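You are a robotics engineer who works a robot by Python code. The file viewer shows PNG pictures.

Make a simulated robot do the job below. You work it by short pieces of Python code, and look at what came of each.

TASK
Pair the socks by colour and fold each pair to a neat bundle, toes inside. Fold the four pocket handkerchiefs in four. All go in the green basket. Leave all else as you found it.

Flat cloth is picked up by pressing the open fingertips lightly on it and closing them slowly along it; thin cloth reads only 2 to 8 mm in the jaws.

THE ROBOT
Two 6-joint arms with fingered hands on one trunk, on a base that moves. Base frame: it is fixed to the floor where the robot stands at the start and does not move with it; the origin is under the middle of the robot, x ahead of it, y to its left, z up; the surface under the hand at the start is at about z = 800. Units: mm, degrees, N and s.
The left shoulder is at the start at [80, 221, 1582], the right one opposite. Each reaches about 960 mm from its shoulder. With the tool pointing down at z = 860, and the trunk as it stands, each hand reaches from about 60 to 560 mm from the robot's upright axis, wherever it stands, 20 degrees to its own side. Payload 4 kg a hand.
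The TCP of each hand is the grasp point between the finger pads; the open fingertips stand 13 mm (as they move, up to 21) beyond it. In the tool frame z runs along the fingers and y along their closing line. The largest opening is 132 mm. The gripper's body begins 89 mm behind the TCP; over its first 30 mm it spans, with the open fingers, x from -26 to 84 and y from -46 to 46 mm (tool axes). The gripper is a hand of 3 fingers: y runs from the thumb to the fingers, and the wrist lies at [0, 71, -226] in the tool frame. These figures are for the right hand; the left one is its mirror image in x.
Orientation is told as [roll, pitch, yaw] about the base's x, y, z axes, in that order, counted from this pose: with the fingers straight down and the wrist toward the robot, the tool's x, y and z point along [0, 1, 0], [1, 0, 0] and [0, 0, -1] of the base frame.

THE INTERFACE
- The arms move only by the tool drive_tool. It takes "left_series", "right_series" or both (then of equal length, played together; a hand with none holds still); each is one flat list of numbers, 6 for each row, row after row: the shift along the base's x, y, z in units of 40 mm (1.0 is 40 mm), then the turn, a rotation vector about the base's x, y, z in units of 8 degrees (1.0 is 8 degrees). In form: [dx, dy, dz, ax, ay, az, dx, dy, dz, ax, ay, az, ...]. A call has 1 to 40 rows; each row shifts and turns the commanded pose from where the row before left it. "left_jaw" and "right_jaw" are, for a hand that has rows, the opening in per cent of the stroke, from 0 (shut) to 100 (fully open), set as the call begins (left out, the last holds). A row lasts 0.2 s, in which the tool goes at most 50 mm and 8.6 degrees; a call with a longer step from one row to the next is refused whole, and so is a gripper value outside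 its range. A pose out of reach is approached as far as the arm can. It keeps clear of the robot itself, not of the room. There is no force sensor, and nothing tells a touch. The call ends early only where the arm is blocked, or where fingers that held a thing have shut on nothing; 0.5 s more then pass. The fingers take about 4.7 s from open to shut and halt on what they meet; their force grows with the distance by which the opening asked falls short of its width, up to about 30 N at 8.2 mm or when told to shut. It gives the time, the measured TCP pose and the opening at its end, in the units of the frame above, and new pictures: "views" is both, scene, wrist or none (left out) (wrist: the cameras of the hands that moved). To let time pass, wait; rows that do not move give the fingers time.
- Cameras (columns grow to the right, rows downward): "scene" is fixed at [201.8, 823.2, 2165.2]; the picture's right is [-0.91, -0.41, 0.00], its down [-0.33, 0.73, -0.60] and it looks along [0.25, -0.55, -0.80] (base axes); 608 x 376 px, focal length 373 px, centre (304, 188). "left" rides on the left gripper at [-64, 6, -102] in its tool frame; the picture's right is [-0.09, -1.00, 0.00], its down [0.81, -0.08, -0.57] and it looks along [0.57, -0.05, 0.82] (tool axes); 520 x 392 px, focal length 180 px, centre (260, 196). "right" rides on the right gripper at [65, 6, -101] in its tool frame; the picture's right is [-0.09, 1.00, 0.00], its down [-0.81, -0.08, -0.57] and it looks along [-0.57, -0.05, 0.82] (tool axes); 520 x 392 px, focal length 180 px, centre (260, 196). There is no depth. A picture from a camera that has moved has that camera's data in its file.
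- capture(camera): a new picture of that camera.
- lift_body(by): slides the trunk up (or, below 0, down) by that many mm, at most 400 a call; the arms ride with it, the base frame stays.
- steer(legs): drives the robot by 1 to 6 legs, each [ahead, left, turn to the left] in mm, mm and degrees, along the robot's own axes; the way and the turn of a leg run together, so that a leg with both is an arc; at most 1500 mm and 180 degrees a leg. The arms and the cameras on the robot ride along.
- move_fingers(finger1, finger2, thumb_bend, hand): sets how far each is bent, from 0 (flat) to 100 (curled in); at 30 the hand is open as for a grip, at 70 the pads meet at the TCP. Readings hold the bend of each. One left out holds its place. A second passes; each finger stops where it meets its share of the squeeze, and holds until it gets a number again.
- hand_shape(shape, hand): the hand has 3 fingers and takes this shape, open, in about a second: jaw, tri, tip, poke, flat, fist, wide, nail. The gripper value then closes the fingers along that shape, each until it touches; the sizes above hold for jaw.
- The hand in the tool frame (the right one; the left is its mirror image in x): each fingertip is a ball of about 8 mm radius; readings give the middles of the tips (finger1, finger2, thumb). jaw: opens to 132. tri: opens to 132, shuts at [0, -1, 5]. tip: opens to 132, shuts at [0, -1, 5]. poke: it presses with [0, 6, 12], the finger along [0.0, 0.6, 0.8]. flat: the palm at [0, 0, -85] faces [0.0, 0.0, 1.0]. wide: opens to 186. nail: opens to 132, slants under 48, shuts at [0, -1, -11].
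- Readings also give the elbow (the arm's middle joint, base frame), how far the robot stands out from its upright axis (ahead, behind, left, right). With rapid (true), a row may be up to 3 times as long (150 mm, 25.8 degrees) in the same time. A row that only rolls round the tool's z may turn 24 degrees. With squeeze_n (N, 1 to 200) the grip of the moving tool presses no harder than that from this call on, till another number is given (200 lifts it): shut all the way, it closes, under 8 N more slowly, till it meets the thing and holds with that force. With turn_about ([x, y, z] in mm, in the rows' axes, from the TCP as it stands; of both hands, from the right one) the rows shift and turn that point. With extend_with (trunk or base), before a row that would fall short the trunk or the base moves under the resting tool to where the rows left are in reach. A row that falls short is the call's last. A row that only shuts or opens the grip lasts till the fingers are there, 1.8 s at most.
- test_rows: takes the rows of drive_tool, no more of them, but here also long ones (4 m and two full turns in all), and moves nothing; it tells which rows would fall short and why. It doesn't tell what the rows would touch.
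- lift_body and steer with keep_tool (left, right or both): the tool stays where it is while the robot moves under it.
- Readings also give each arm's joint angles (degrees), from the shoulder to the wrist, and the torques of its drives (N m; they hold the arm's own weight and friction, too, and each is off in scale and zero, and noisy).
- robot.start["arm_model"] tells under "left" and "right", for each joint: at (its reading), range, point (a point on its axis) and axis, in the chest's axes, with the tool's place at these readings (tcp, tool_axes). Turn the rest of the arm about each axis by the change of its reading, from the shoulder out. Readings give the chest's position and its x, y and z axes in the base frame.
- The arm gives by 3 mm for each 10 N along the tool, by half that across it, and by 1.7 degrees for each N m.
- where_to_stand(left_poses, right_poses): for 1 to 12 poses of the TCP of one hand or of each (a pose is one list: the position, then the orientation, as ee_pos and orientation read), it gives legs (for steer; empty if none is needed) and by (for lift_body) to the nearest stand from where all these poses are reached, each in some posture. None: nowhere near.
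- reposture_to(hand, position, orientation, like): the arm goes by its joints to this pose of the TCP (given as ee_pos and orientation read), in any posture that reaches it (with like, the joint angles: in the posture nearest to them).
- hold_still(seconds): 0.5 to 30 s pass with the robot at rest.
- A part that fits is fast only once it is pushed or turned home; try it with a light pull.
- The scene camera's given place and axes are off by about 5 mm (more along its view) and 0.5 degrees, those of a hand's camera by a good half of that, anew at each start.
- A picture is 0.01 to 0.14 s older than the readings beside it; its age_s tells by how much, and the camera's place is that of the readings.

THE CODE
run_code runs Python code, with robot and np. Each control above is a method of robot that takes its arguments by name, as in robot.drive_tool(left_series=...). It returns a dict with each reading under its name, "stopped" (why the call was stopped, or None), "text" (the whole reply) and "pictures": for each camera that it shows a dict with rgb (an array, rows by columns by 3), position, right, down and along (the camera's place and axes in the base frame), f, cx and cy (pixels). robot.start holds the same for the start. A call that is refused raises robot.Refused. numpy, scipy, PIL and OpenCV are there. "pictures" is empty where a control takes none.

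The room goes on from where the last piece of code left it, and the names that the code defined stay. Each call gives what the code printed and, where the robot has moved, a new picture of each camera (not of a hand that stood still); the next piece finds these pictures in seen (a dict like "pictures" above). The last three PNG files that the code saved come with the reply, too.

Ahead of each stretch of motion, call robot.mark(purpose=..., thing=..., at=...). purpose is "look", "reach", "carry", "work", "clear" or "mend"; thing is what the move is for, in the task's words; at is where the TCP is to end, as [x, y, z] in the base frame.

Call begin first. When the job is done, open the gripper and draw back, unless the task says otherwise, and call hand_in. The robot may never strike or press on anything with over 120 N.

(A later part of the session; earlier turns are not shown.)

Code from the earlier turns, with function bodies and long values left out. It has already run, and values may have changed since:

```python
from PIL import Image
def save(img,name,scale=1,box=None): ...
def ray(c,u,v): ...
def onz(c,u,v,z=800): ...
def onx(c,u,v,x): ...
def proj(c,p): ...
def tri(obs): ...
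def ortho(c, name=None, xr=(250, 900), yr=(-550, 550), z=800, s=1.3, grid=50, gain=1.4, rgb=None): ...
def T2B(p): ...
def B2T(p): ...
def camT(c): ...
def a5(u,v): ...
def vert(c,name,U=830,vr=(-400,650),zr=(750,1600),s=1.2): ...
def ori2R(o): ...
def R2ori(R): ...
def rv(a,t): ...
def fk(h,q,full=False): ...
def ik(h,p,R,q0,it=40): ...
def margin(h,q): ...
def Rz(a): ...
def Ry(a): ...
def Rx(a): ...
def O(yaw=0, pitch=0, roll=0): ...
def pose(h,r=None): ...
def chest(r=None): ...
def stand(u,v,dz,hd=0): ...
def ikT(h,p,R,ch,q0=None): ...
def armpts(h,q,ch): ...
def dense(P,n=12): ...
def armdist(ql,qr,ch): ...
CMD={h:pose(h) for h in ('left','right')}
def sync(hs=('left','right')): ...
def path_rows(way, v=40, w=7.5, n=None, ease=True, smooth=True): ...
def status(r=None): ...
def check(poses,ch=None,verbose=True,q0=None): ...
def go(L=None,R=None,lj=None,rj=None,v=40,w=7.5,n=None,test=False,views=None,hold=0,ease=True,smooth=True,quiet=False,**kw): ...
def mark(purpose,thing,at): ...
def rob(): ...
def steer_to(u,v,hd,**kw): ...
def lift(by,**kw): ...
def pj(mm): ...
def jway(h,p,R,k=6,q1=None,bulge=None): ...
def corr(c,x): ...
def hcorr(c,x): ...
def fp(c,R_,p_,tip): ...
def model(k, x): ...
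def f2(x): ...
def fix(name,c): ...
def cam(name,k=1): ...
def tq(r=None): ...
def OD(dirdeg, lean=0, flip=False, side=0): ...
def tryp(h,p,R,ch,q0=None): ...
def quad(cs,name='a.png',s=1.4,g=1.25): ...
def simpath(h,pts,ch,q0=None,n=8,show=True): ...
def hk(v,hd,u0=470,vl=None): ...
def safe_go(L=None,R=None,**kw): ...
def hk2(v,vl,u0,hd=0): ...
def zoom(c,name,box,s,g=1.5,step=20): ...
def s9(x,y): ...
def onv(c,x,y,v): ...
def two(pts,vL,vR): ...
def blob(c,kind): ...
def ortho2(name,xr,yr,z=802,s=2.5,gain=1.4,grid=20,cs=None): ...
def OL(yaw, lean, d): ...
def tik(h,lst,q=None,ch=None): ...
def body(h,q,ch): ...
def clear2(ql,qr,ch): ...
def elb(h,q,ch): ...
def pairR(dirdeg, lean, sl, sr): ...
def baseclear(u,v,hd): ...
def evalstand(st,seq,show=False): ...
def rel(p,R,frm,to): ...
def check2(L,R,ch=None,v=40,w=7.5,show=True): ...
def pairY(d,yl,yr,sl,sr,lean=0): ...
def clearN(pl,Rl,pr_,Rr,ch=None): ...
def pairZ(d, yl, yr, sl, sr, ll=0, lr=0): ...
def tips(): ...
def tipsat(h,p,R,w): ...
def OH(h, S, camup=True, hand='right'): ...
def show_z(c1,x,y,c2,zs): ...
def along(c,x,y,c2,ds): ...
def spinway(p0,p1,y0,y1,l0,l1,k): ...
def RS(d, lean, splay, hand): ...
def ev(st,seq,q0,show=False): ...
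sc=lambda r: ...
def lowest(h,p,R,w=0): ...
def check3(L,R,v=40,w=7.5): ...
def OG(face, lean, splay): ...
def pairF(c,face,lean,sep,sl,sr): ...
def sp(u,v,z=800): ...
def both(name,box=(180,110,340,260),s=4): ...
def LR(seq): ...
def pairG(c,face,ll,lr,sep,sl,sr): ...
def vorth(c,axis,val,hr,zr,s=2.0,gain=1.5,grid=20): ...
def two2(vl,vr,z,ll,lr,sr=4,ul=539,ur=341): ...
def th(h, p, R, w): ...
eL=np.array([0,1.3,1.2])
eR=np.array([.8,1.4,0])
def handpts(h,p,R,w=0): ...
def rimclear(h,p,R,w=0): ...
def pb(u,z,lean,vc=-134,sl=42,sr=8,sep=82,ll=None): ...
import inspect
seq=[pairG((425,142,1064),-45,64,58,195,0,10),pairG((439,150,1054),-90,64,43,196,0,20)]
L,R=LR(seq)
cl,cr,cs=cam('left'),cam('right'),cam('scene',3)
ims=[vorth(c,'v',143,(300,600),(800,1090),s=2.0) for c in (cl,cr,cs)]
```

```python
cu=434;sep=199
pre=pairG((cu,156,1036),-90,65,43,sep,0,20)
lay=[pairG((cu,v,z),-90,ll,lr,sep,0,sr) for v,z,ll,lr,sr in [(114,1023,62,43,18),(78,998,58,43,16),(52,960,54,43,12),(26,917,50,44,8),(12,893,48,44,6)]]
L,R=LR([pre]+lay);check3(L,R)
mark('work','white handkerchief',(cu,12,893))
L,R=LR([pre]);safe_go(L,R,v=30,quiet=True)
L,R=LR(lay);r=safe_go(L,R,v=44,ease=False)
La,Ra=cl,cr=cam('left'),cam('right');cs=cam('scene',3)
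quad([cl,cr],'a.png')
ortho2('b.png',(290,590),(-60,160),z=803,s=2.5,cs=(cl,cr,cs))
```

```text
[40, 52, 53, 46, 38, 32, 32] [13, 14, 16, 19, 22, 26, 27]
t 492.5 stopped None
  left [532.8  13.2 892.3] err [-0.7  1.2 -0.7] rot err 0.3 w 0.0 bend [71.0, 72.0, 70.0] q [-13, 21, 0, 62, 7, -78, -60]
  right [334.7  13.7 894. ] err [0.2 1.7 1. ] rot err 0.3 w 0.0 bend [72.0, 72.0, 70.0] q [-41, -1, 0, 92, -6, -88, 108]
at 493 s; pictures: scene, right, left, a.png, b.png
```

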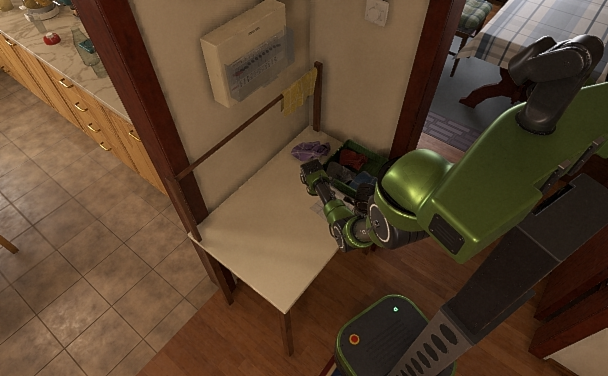

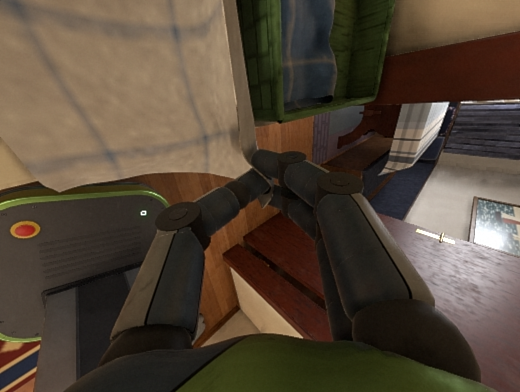

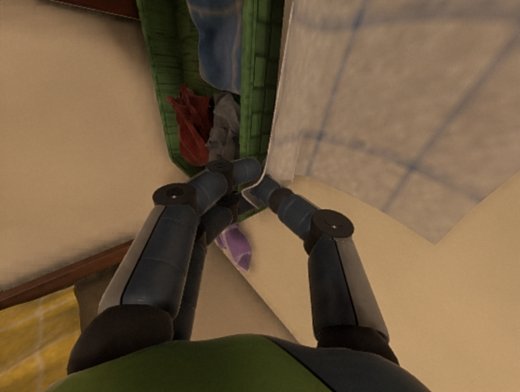

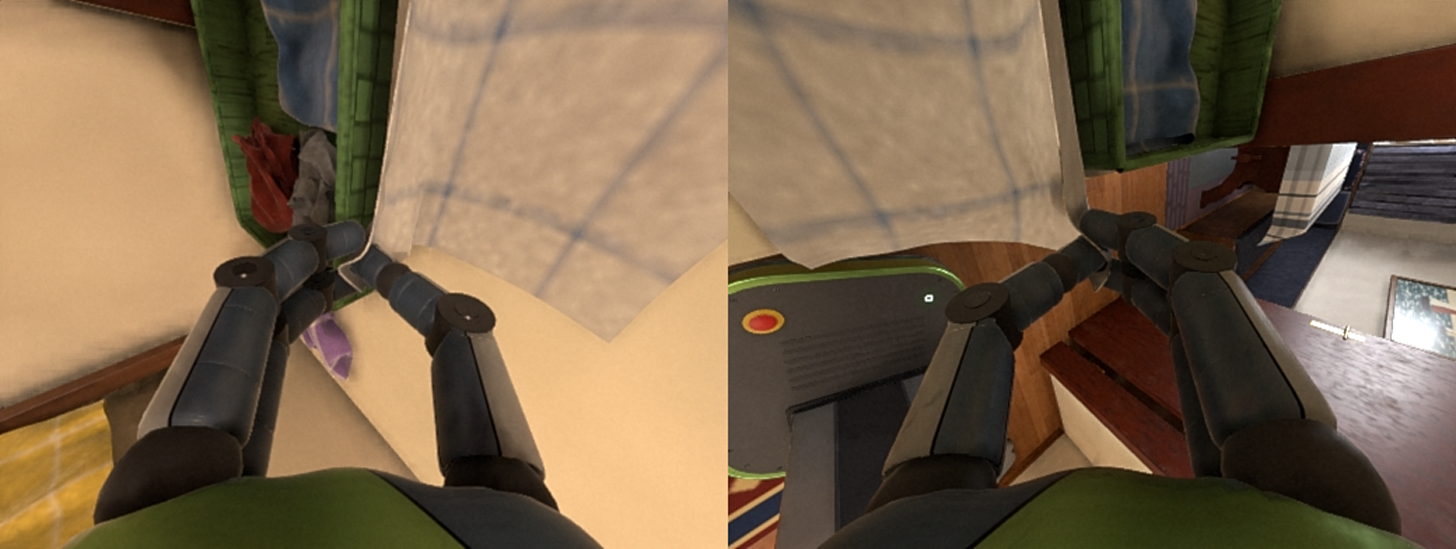

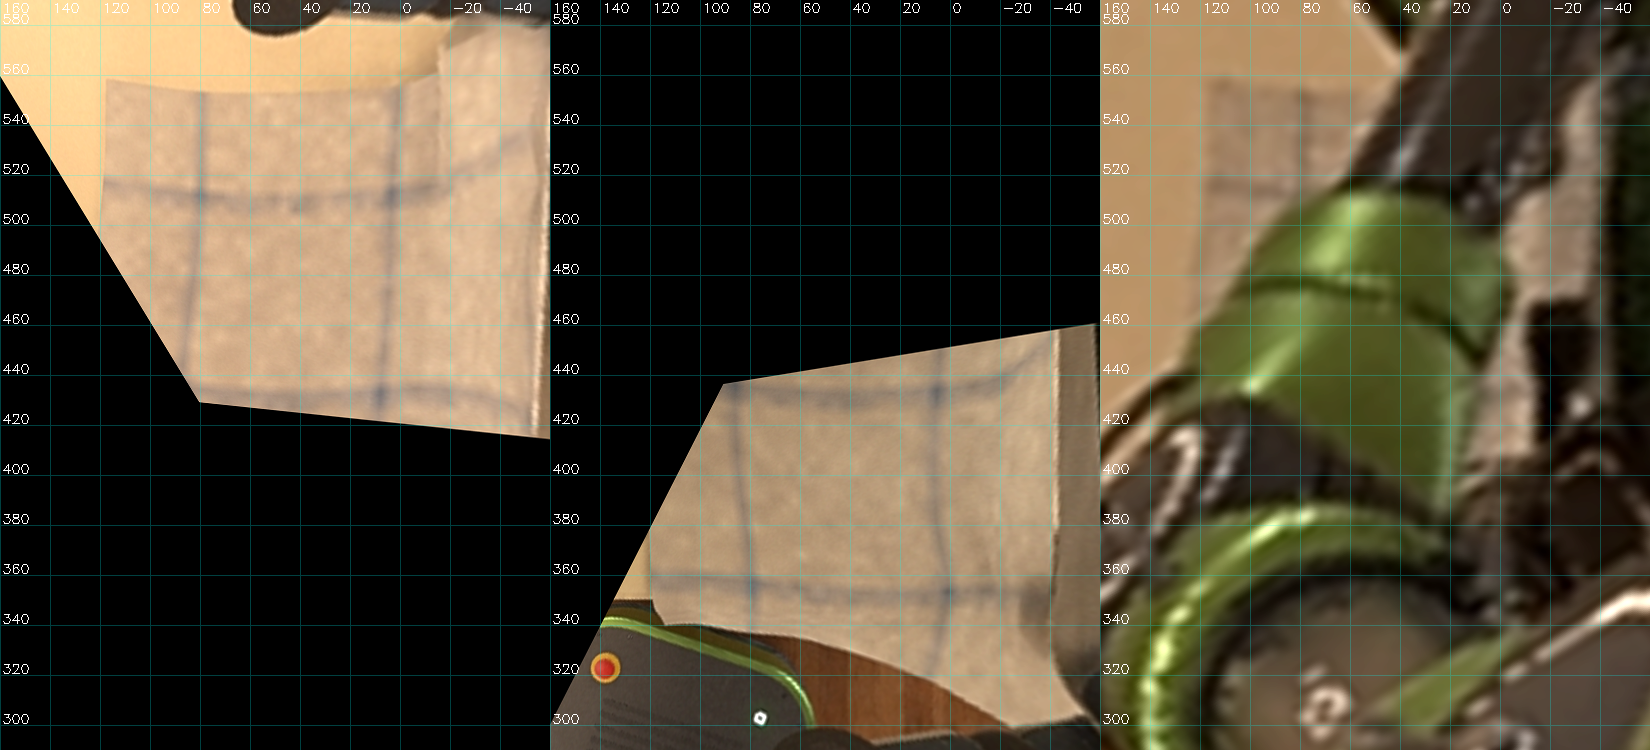

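```python
k=dict(ul=534,ur=335)
seq=[two2(22,24,884,48,44,**k),two2(44,48,870,46,43,**k),two2(73,77,848,43,40,**k),two2(96,97,826,39,38,**k)]
L,R=LR(seq);check3(L,R,v=30)
print([ (round(lowest('left',*s[0],0),1),round(lowest('right',*s[1],0),1)) for s in seq] if True else '')
mark('work','white handkerchief',(434,96,826))
r=safe_go(L,R,v=30)
La,Ra=cl,cr=cam('left'),cam('right');cs=cam('scene',3)
quad([cl,cr],'a.png')
ortho2('b.png',(290,590),(-60,160),z=805,s=2.5,cs=(cl,cr,cs))
```

```text
[25, 18, 16, 16, 17] [27, 30, 33, 37, 39]
Traceback (most recent call last):
  File "code183", line 4, in <module>
    print([ (round(lowest('left',*s[0],0),1),round(lowest('right',*s[1],0),1)) for s in seq] if True else '')
             ~~~~~^^^^^^^^^^^^^^^^^^^^^^^^^^
TypeError: type tuple doesn't define __round__ method
at 493 s; pictures: none, as the robot has not moved
```

```python
print([ (lowest('left',*s[0],0),lowest('right',*s[1],0)) for s in seq][-1])
mark('work','white handkerchief',(434,96,826))
r=safe_go(L,R,v=30)
La,Ra=cl,cr=cam('left'),cam('right');cs=cam('scene',3)
quad([cl,cr],'a.png')
ortho2('b.png',(290,590),(-60,160),z=805,s=2.5,cs=(cl,cr,cs))
```

```text
((np.float64(808.8), 7), (np.float64(809.3), 7))
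t 494.2 stopped None
  left [533.7  97.3 825.5] err [-0.3  1.3 -0.5] rot err 0.0 w 0.0 bend [71.0, 72.0, 70.0] q [-8, 20, 0, 55, -1, -75, -64]
  right [335.6  97.8 826.8] err [0.6 0.8 0.8] rot err 0.3 w 0.0 bend [72.0, 72.0, 70.0] q [-48, 7, 0, 73, 0, -76, 117]
at 494 s; pictures: scene, right, left, a.png, b.png
```

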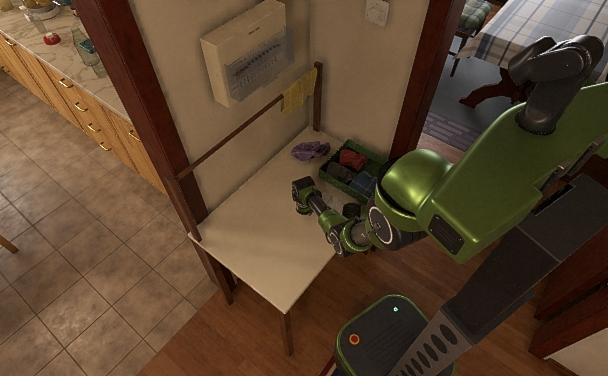

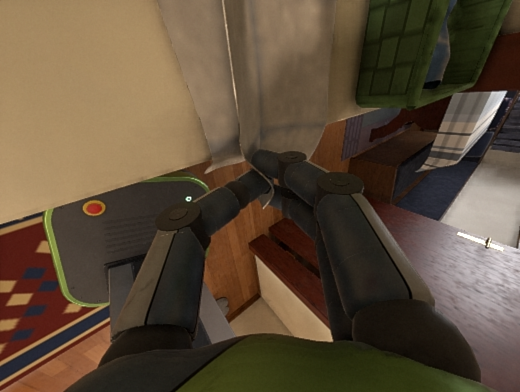

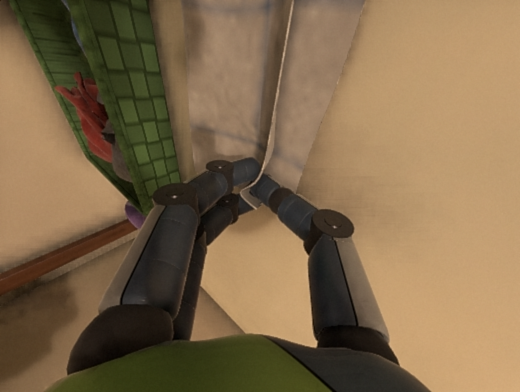

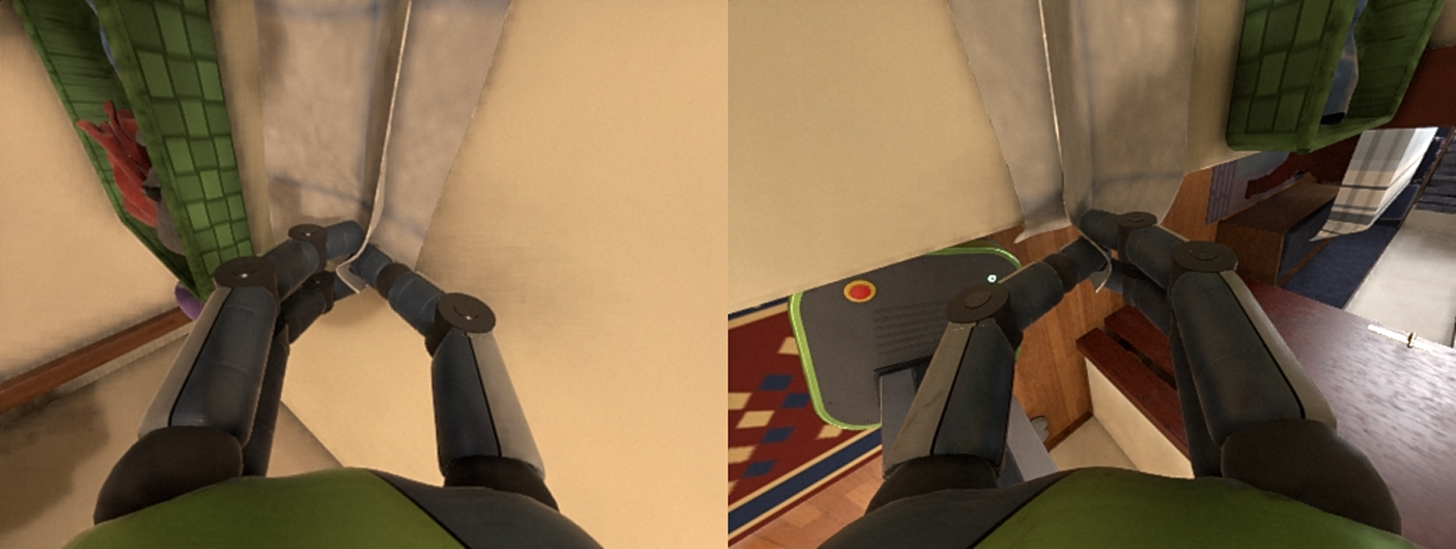

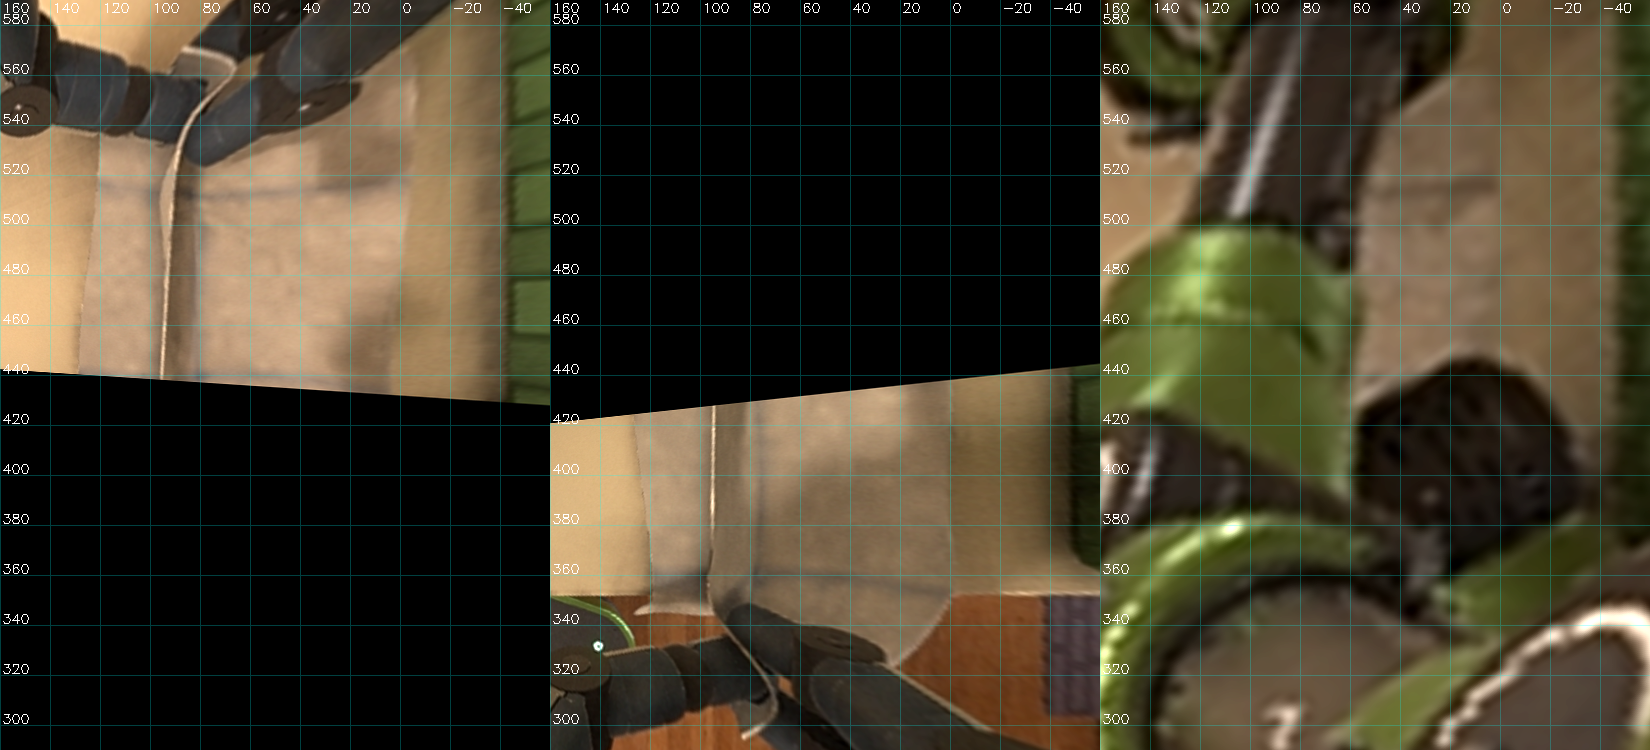

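```python
print(eL,eR)
rl=[two2(120,121,827,39,38,**k),two2(138,139,838,39,38,**k)]
Ls=[((527,168,885),OG(-82,47,0)),((450,180,895),OG(-55,52,0)),((350,160,880),OG(-25,62,-18)),((292,135,830),OG(0,76,-38)),((296,125,797),OG(0,85,-42))]
Rs=[((318,140,858),OG(-72,42,10)),((296,85,870),OG(-35,50,12)),((288,35,855),OG(-5,62,14)),((286,10,820),OG(0,76,12)),((296,10,797),OG(0,85,10))]
L,R=LR(rl);check3(L+Ls,R+Rs)
print(robot.test_rows(**{h+'_series':x[:40].ravel().tolist() for h,x in path_rows({'left':L+Ls,'right':R+Rs})[0].items()})['text'])
```

```text
[0.  1.3 1.2] [0.8 1.4 0. ]
[10, 2, 17, 31, 44, 56, 75, 73, 69, 67, 67, 67, 66, 66, 68, 60, 54, 48, 46] [39, 35, 32, 31, 31, 31, 32, 33, 34, 36, 40, 40, 38, 37, 37, 36, 39, 42, 45]
every row is in reach
left fingertips at the last pose, as now bent (base frame): [[312.0, 41.0, 804.0], [330.0, 56.0, 799.0], [320.0, 50.0, 794.0]]
right fingertips at the last pose, as now bent (base frame): [[297.0, -48.0, 799.0], [293.0, -72.0, 799.0], [292.0, -59.0, 796.0]]
at 494 s; pictures: scene
```

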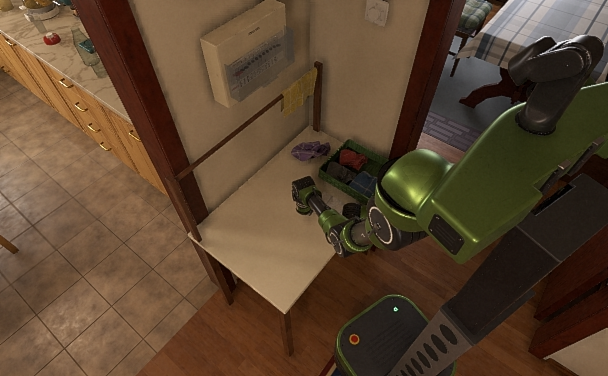

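```python
rl=[two2(120,121,827,39,38,ul=534,ur=333),two2(138,136,838,39,38,ul=534,ur=326)]
L,R=LR(rl);check3(L,R,v=20)
mark('clear','white handkerchief',(430,137,838))
go(L=[(None,None)],R=[(None,None)],lj=15,rj=15,hold=2,quiet=True)
r=safe_go(L,R,v=20)
La,Ra=cl,cr=cam('left'),cam('right');cs=cam('scene',3)
quad([cl,cr],'a.png')
ortho2('b.png',(290,590),(-60,160),z=805,s=2.5,cs=(cl,cr,cs))
```

```text
[14, 10, 6, 5] [39, 39, 37, 36]
t 498.0 stopped None
  left [534.2 139.9 838.9] err [0.2 1.9 0.9] rot err 0.2 w 20.5 bend [64.0, 64.0, 63.0] q [-3, 16, 0, 64, -1, -79, -68]
  right [325.  137.  838.5] err [-1.   1.   0.5] rot err 0.2 w 19.8 bend [64.0, 64.0, 64.0] q [-53, 8, 0, 73, -1, -78, 122]
at 498 s; pictures: scene, right, left, a.png, b.png
```

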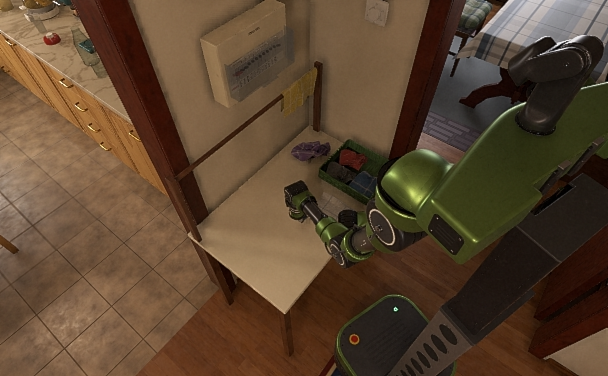

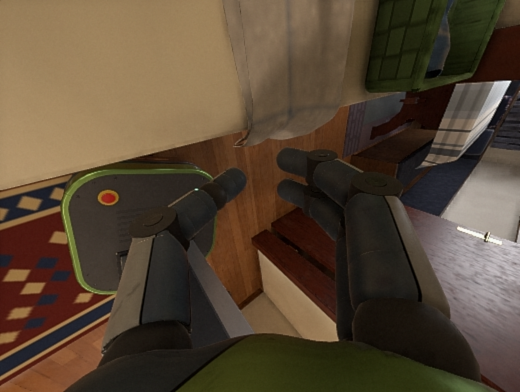

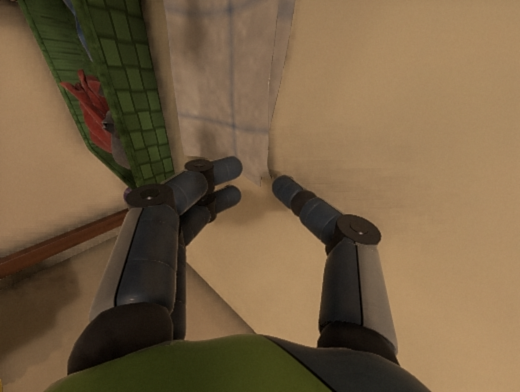

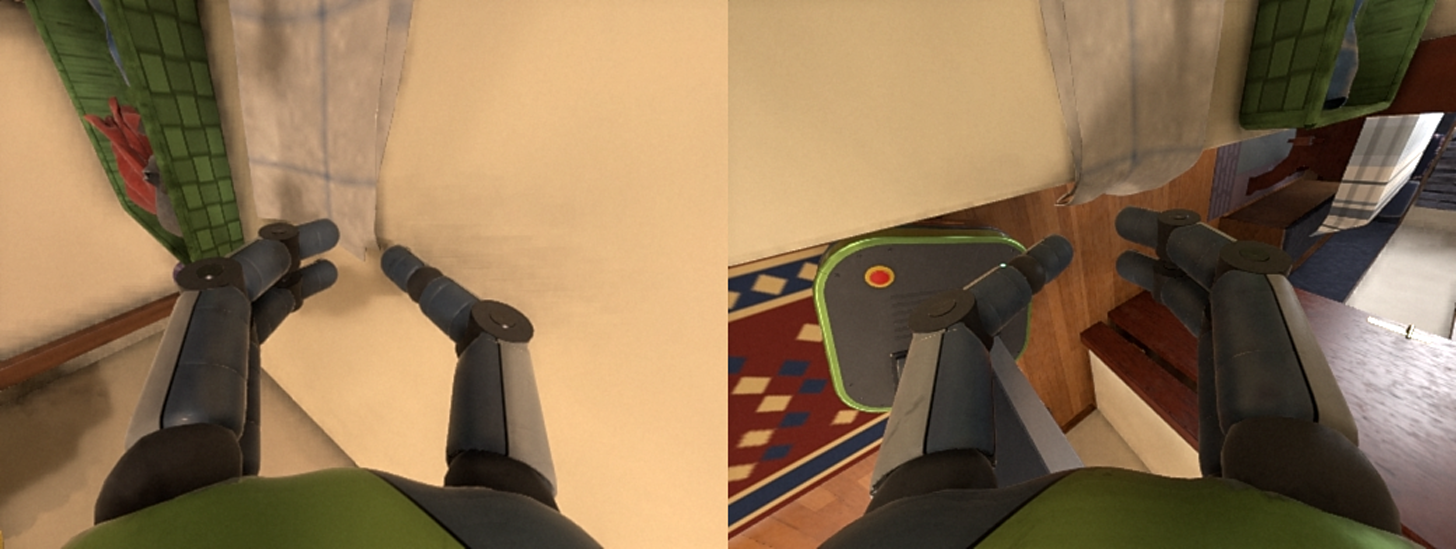

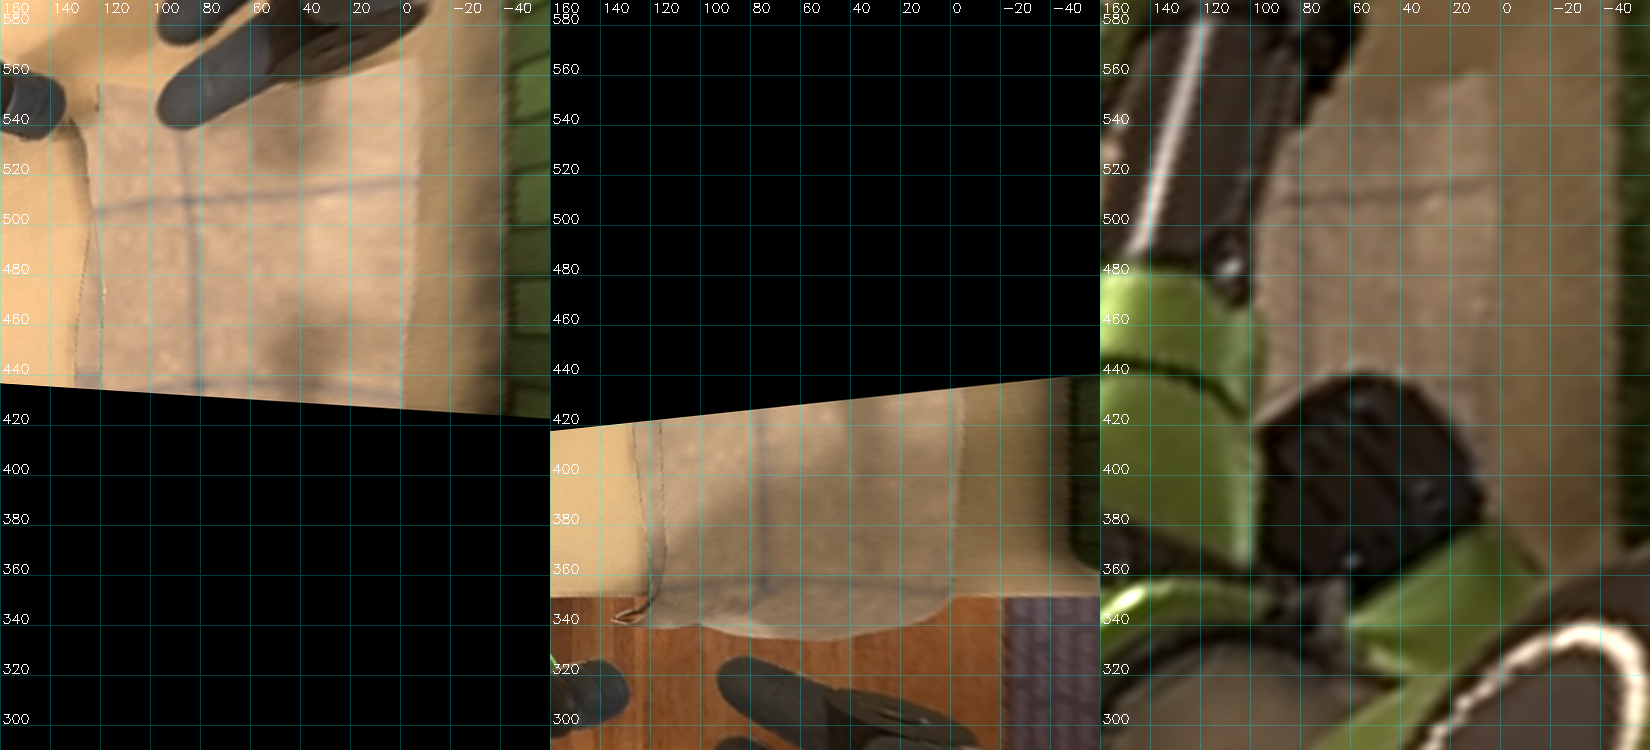

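```python
Ls=[((527,168,885),OG(-82,47,0)),((450,180,895),OG(-55,52,0)),((350,160,880),OG(-25,62,-18)),((292,135,830),OG(0,76,-38)),((298,122,792),OG(0,85,-42))]
Rs=[((312,130,858),OG(-72,42,10)),((292,85,870),OG(-35,50,12)),((286,35,855),OG(-5,62,14)),((284,12,820),OG(0,76,14)),((294,10,792),OG(0,85,14))]
check3(Ls,Rs)
mark('reach','white handkerchief',(296,66,792))
r=safe_go(Ls,Rs,lj=37,rj=37)
La,Ra=cl,cr=cam('left'),cam('right');cs=cam('scene',3)
quad([cl,cr],'a.png')
both('b.png',(150,40,370,230),3)
```

```text
[12, 27, 43, 57, 70, 81, 78, 74, 70, 70, 69, 68, 68, 69, 61, 56, 53, 51] [34, 32, 31, 31, 31, 32, 33, 35, 37, 40, 40, 38, 37, 36, 36, 39, 43, 46]
t 502.7 stopped None
  left [297.7 123.9 795. ] err [-0.3  1.9  3. ] rot err 0.2 w 48.3 bend [55.0, 55.0, 55.0] q [-54, -19, 0, 64, -85, -20, 109]
  right [293.3  10.  793. ] err [-0.7  0.   1. ] rot err 0.3 w 48.3 bend [55.0, 55.0, 55.0] q [-7, -20, 0, 66, 79, -19, -96]
at 503 s; pictures: scene, right, left, a.png, b.png
```

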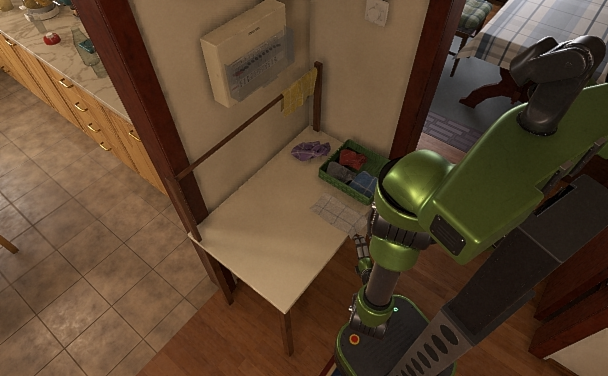

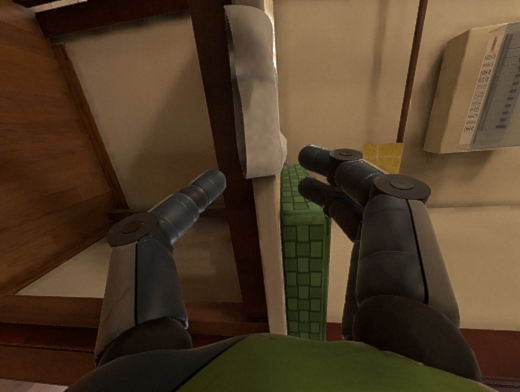

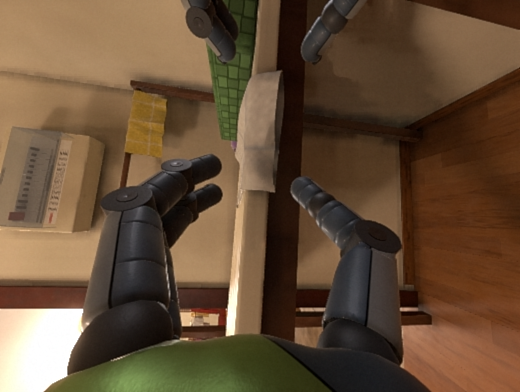

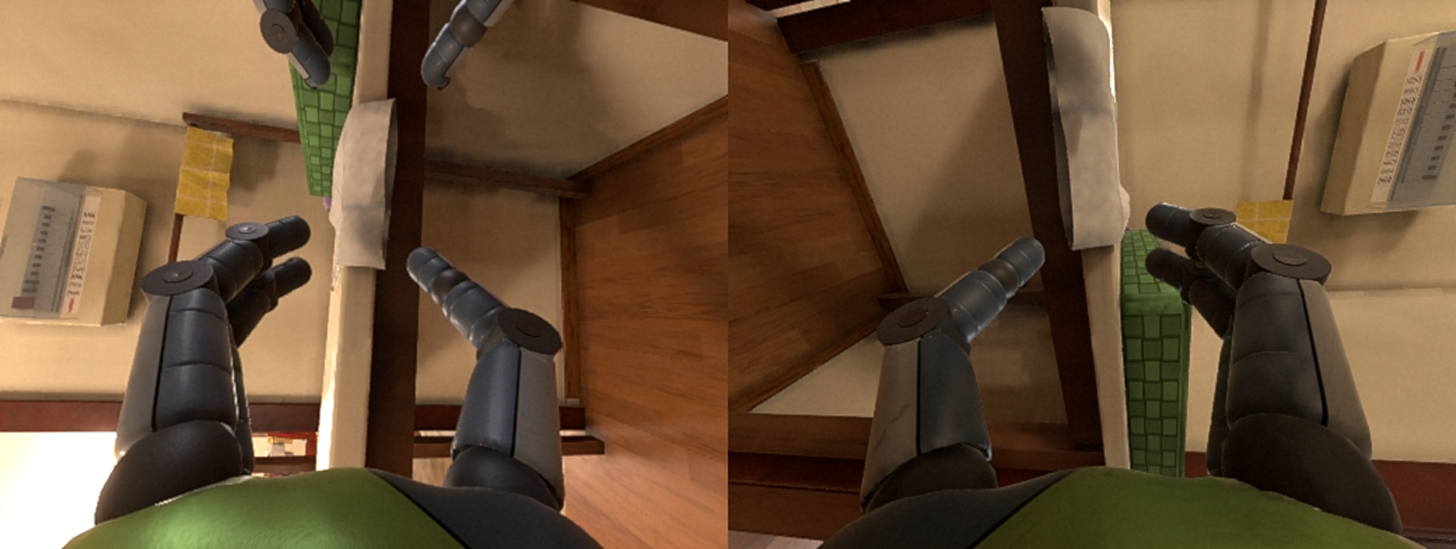

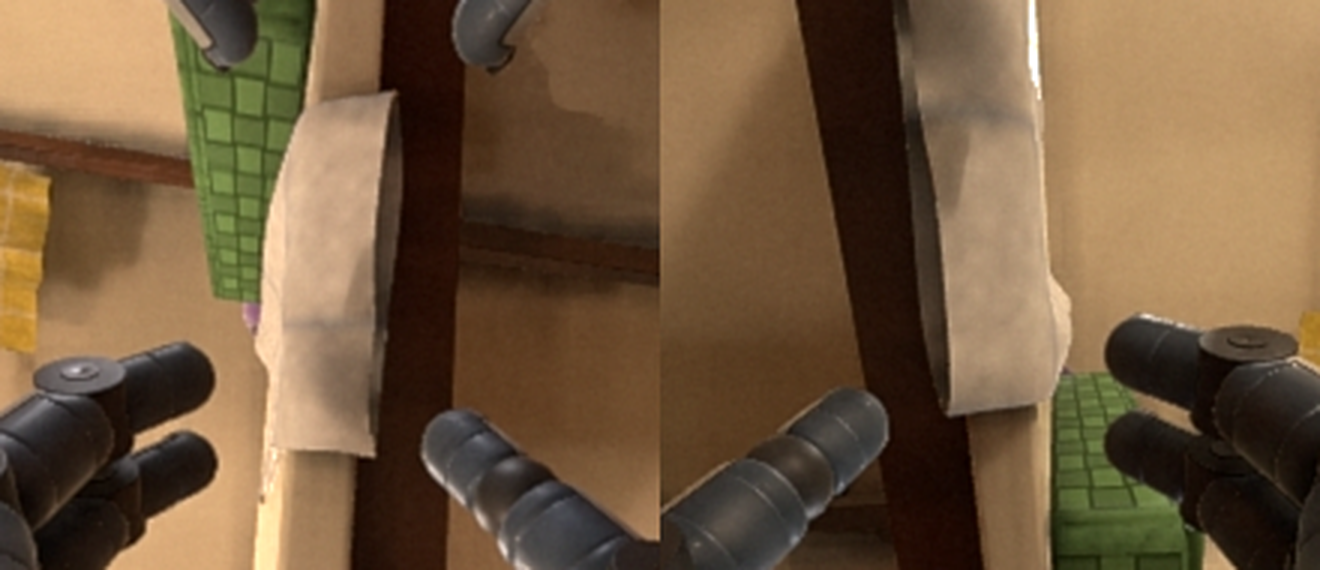

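```python
zoom(cl,'a.png',(220,60,310,205),7,1.7,10);zoom(cr,'b.png',(210,0,300,190),5,1.9,10)
print('fold end',tri([(cl,281,70.5),(cr,246.5,178)]))
print('top corner',tri([(cl,274.5,192),(cr,224,6)]))
```

```text
fold end (array([328.71973918,   3.2214396 , 775.01887718]), [np.float64(1.1717506068451022), np.float64(1.1717506068451584)])
top corner (array([333.96693632, 120.68239746, 773.42185767]), [np.float64(1.2246908317047351), np.float64(1.2246908317047003)])
at 503 s; pictures: a.png, b.png
```

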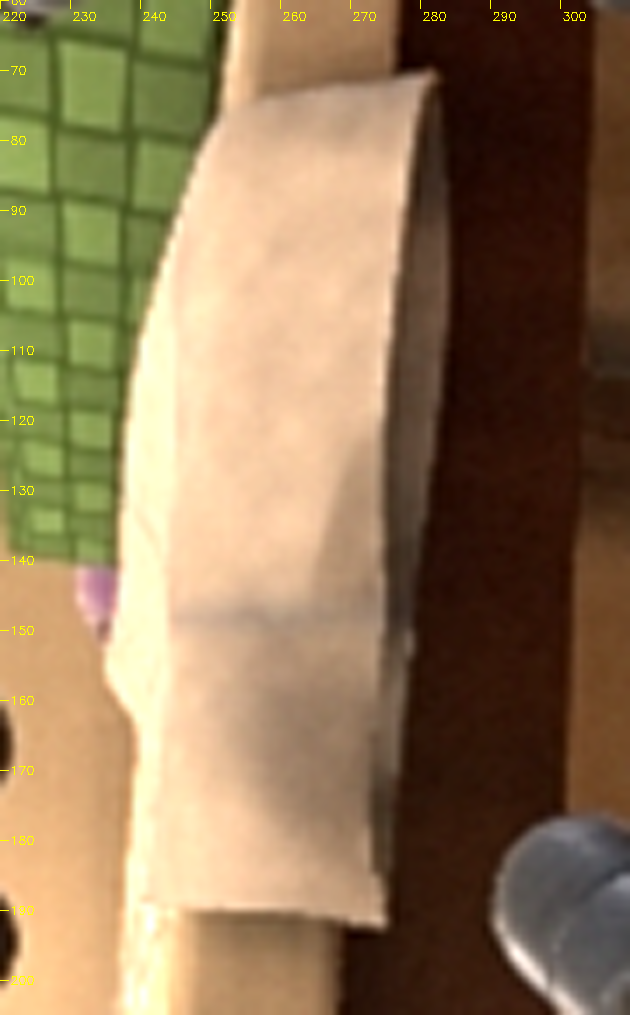

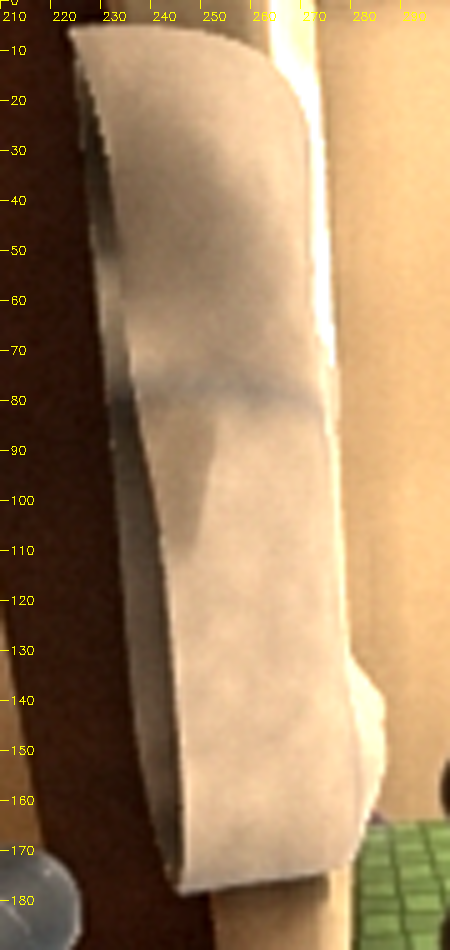

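```python
print('low line',tri([(cl,278.6,149.5),(cr,232,80)]))
print('top line',tri([(cl,274.6,148),(cr,237,78)]))
for px in [(276,185),(277.5,165),(282,120),(284,95)]:
    print(px,[onx(cl,*px,u).round(0).tolist() for u in (338,343,347)])
for px in [(225.5,25),(229,50),(234,120),(238,155)]:
    print(px,[onx(cr,*px,u).round(0).tolist() for u in (338,343,347)])
print(tips())
```

```text
low line (array([336.87089077,  78.8587583 , 771.39766525]), [np.float64(1.4462539100277845), np.float64(1.4462539100278256)])
top line (array([334.02539833,  79.01187326, 776.00229072]), [np.float64(1.477725968814665), np.float64(1.477725968814669)])
(276, 185) [[338.0, 113.0, 770.0], [343.0, 112.0, 769.0], [347.0, 112.0, 768.0]]
(277.5, 165) [[338.0, 94.0, 770.0], [343.0, 92.0, 769.0], [347.0, 91.0, 768.0]]
(282, 120) [[338.0, 48.0, 768.0], [343.0, 45.0, 767.0], [347.0, 42.0, 766.0]]
(284, 95) [[338.0, 21.0, 767.0], [343.0, 17.0, 766.0], [347.0, 14.0, 765.0]]
(225.5, 25) [[338.0, 112.0, 773.0], [343.0, 115.0, 772.0], [347.0, 116.0, 771.0]]
(229, 50) [[338.0, 98.0, 773.0], [343.0, 100.0, 772.0], [347.0, 101.0, 771.0]]
(234, 120) [[338.0, 51.0, 770.0], [343.0, 51.0, 769.0], [347.0, 51.0, 768.0]]
(238, 155) [[338.0, 22.0, 769.0], [343.0, 22.0, 768.0], [347.0, 21.0, 767.0]]
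left [[-12.0, 32.1, 4.3], [11.6, 32.0, 4.6], [0.2, -32.9, 3.7]] [[295.7, 112.1, 827.4], [311.6, 129.5, 825.9], [297.8, 121.7, 762.0]]
right [[11.9, 31.4, 5.0], [-12.1, 33.4, 6.2], [0.0, -32.6, 4.2]] [[297.9, 22.7, 824.2], [305.1, -0.3, 825.5], [294.5, 11.2, 760.2]]
None
at 503 s; pictures: none, as the robot has not moved
```

```python
eL=np.array([-0.3,1.5,2.0]);eR=np.array([-0.3,0.5,0.6])
RL=OG(0,85,-42);RR=OG(0,85,12);w=48.3
vl,vr=105.5,15.5
pl=[(322,vl+6,758),(348,vl,757),(348,vl,764),(342,vl,766.5),(334,vl,772),(332,vl,792)]
pr=[(320,vr-2,756),(347,vr,755),(347,vr,763),(342,vr,766),(334,vr,772),(332,vr,792)]
Ls=[(th('left',p,RL,w)-eL,RL) for p in pl];Rs=[(th('right',p,RR,w)-eR,RR) for p in pr]
check3(Ls,Rs,v=14)
print([rimclear('right',*x,w) for x in Rs])
mark('reach','white handkerchief',(Ls[-1][0]+Rs[-1][0])/2)
safe_go(Ls[:2],Rs[:2],v=22,quiet=True)
r=safe_go(Ls[2:],Rs[2:],v=8)
tips()
La,Ra=cl,cr=cam('left'),cam('right')
both('b.png',(150,60,370,260),3)
```

```text
[47, 39, 32, 28, 28, 28, 28, 28] [47, 49, 51, 53, 51, 49, 47, 46]
[(47, 46, 257), (40, 39, 250), (40, 39, 250), (41, 40, 251), (43, 42, 254), (44, 43, 255)]
t 507.4 stopped None
  left [333.6 108.5 823.9] err [1.3 1.9 0.3] rot err 0.2 w 48.3 bend [55.0, 55.0, 55.0] q [-43, -20, 0, 72, -61, -14, 76]
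  right [330.6  15.  825.7] err [-0.8  0.8  0.6] rot err 0.5 w 48.3 bend [55.0, 55.0, 55.0] q [-14, -20, 0, 74, 53, -15, -63]
left [[-12.0, 32.1, 4.3], [11.6, 32.0, 4.6], [0.2, -32.9, 3.7]] [[331.6, 96.6, 856.3], [347.5, 114.0, 854.8], [333.6, 106.3, 790.9]]
right [[11.9, 31.4, 5.0], [-12.1, 33.4, 6.2], [0.0, -32.6, 4.2]] [[335.5, 27.7, 856.8], [341.9, 4.5, 858.3], [332.1, 15.9, 792.9]]
at 507 s; pictures: scene, right, left, b.png
```

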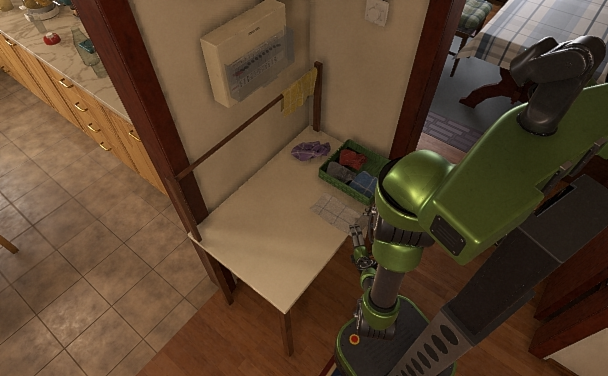

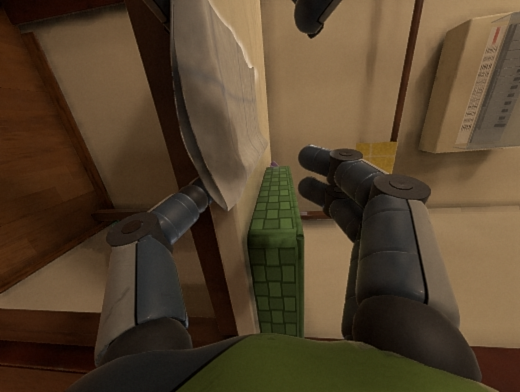

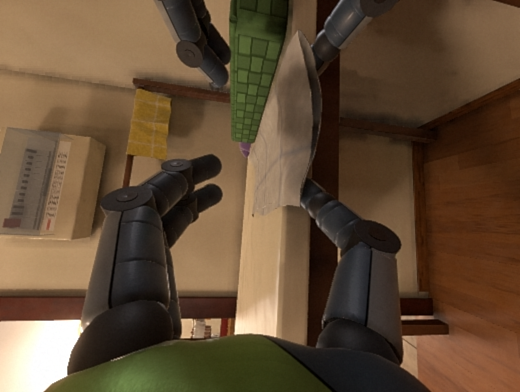

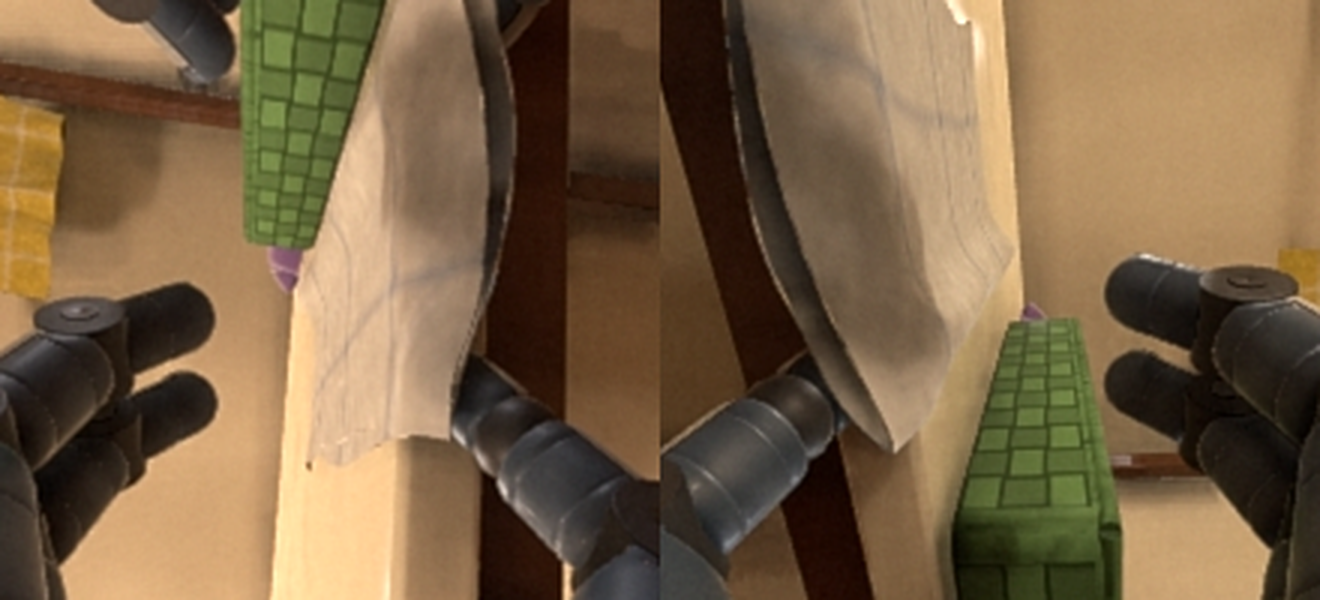

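```python
pL=CMD['left'][0].copy();pR=CMD['right'][0].copy();pL[2]=810;pR[2]=811;pL[0]=331;pR[0]=332
mark('reach','white handkerchief',(pL+pR)/2)
r=go([(pL,RL)],[(pR,RR)],lj=0,rj=0,n=10,hold=3)
La,Ra=cl,cr=cam('left'),cam('right')
both('b.png',(150,60,370,260),3)
```

```text
t 512.4 stopped None
  left [332.9 107.8 810.9] err [1.9 1.2 0.9] rot err 0.1 w 0.0 bend [71.0, 71.0, 70.0] q [-44, -18, 0, 68, -71, -13, 87]
  right [331.6  15.1 811.4] err [-0.4  0.9  0.4] rot err 0.5 w 0.0 bend [70.0, 74.0, 70.0] q [-14, -18, 0, 69, 62, -14, -72]
at 512 s; pictures: scene, right, left, b.png
```

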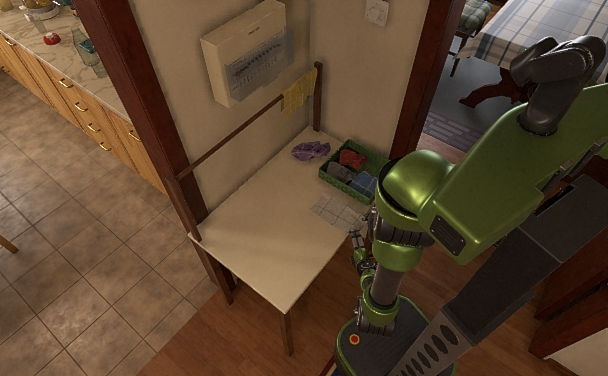

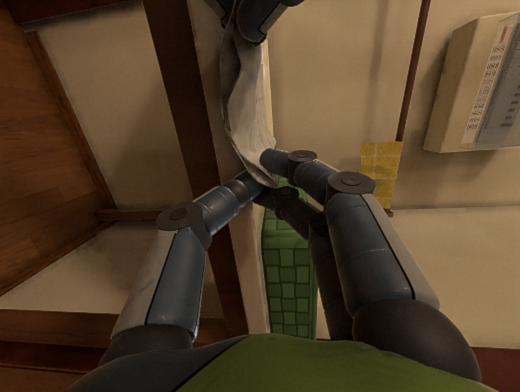

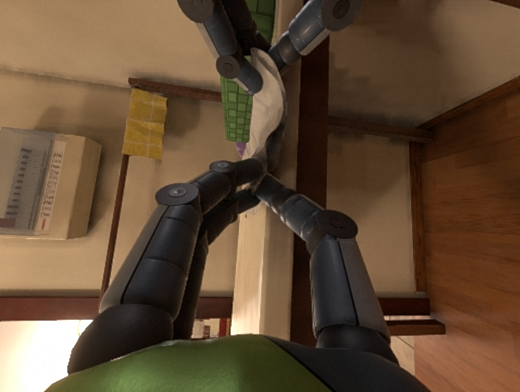

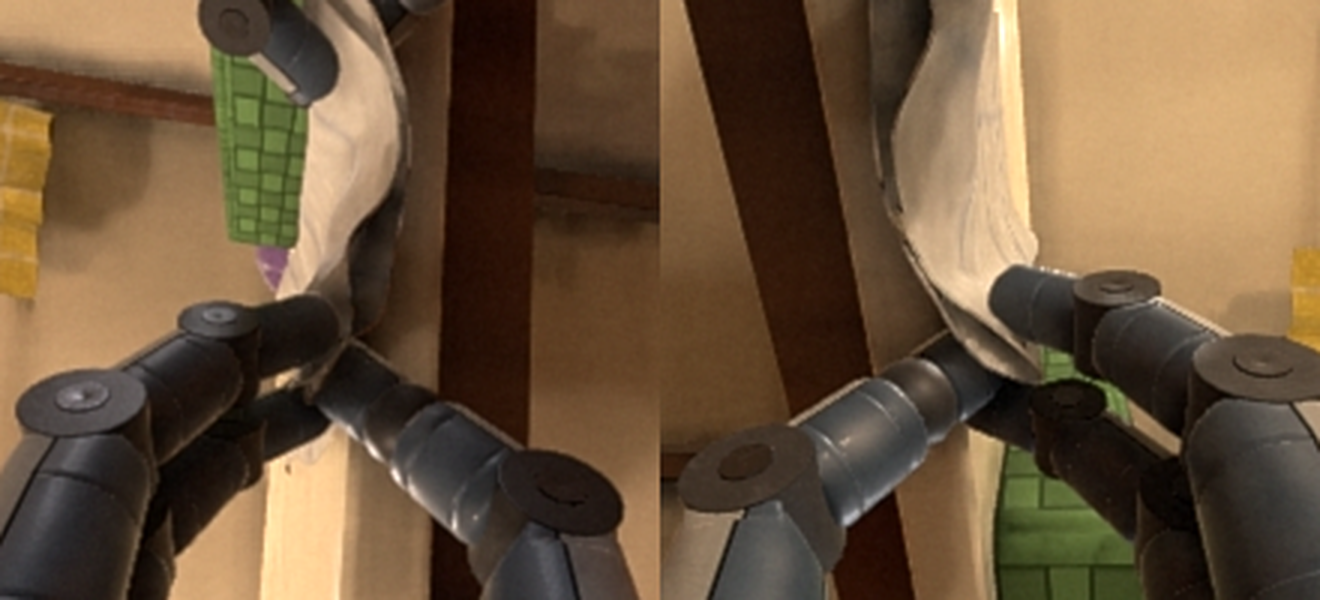

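```python
tips()
zoom(cr,'a.png',(220,120,320,230),7,1.8,10);zoom(cl,'b.png',(210,130,300,220),7,1.8,10)
sep=91
carry=[pb(333,860,82,60,42,12,92),pb(352,950,74,56,42,12,91),pb(375,1040,68,38,42,12,91),pb(385,1098,68,-20,42,11,91),pb(374,1098,68,-105,42,10,91),pb(369,1085,66,-138,42,8,91)]
L,R=LR(carry);check3(L,R)
print([(rimclear('left',*s[0]),rimclear('right',*s[1])) for s in carry])
```

```text
left [[-12.7, 3.6, 5.9], [12.0, 3.2, 6.1], [-0.2, -5.6, 3.9]] [[329.2, 94.4, 814.8], [345.7, 112.6, 813.0], [335.2, 105.1, 805.1]]
right [[11.9, 7.9, 5.3], [-11.7, -2.4, 4.3], [0.4, -3.8, 4.6]] [[334.8, 27.8, 819.1], [338.0, 4.5, 808.5], [335.7, 16.4, 807.3]]
[28, 27, 27, 27, 26, 26, 26, 26, 25, 24, 23, 21, 19] [45, 42, 40, 39, 33, 27, 23, 19, 17, 19, 20, 18, 18]
[((135, 134, 372), (44, 43, 254)), ((160, 159, 367), (80, 79, 238)), ((203, 202, 349), (145, 145, 204)), ((216, 215, 291), (197, 198, 152)), ((194, 194, 206), (199, 222, 87)), ((184, 184, 173), (190, 230, 64))]
at 512 s; pictures: a.png, b.png
```

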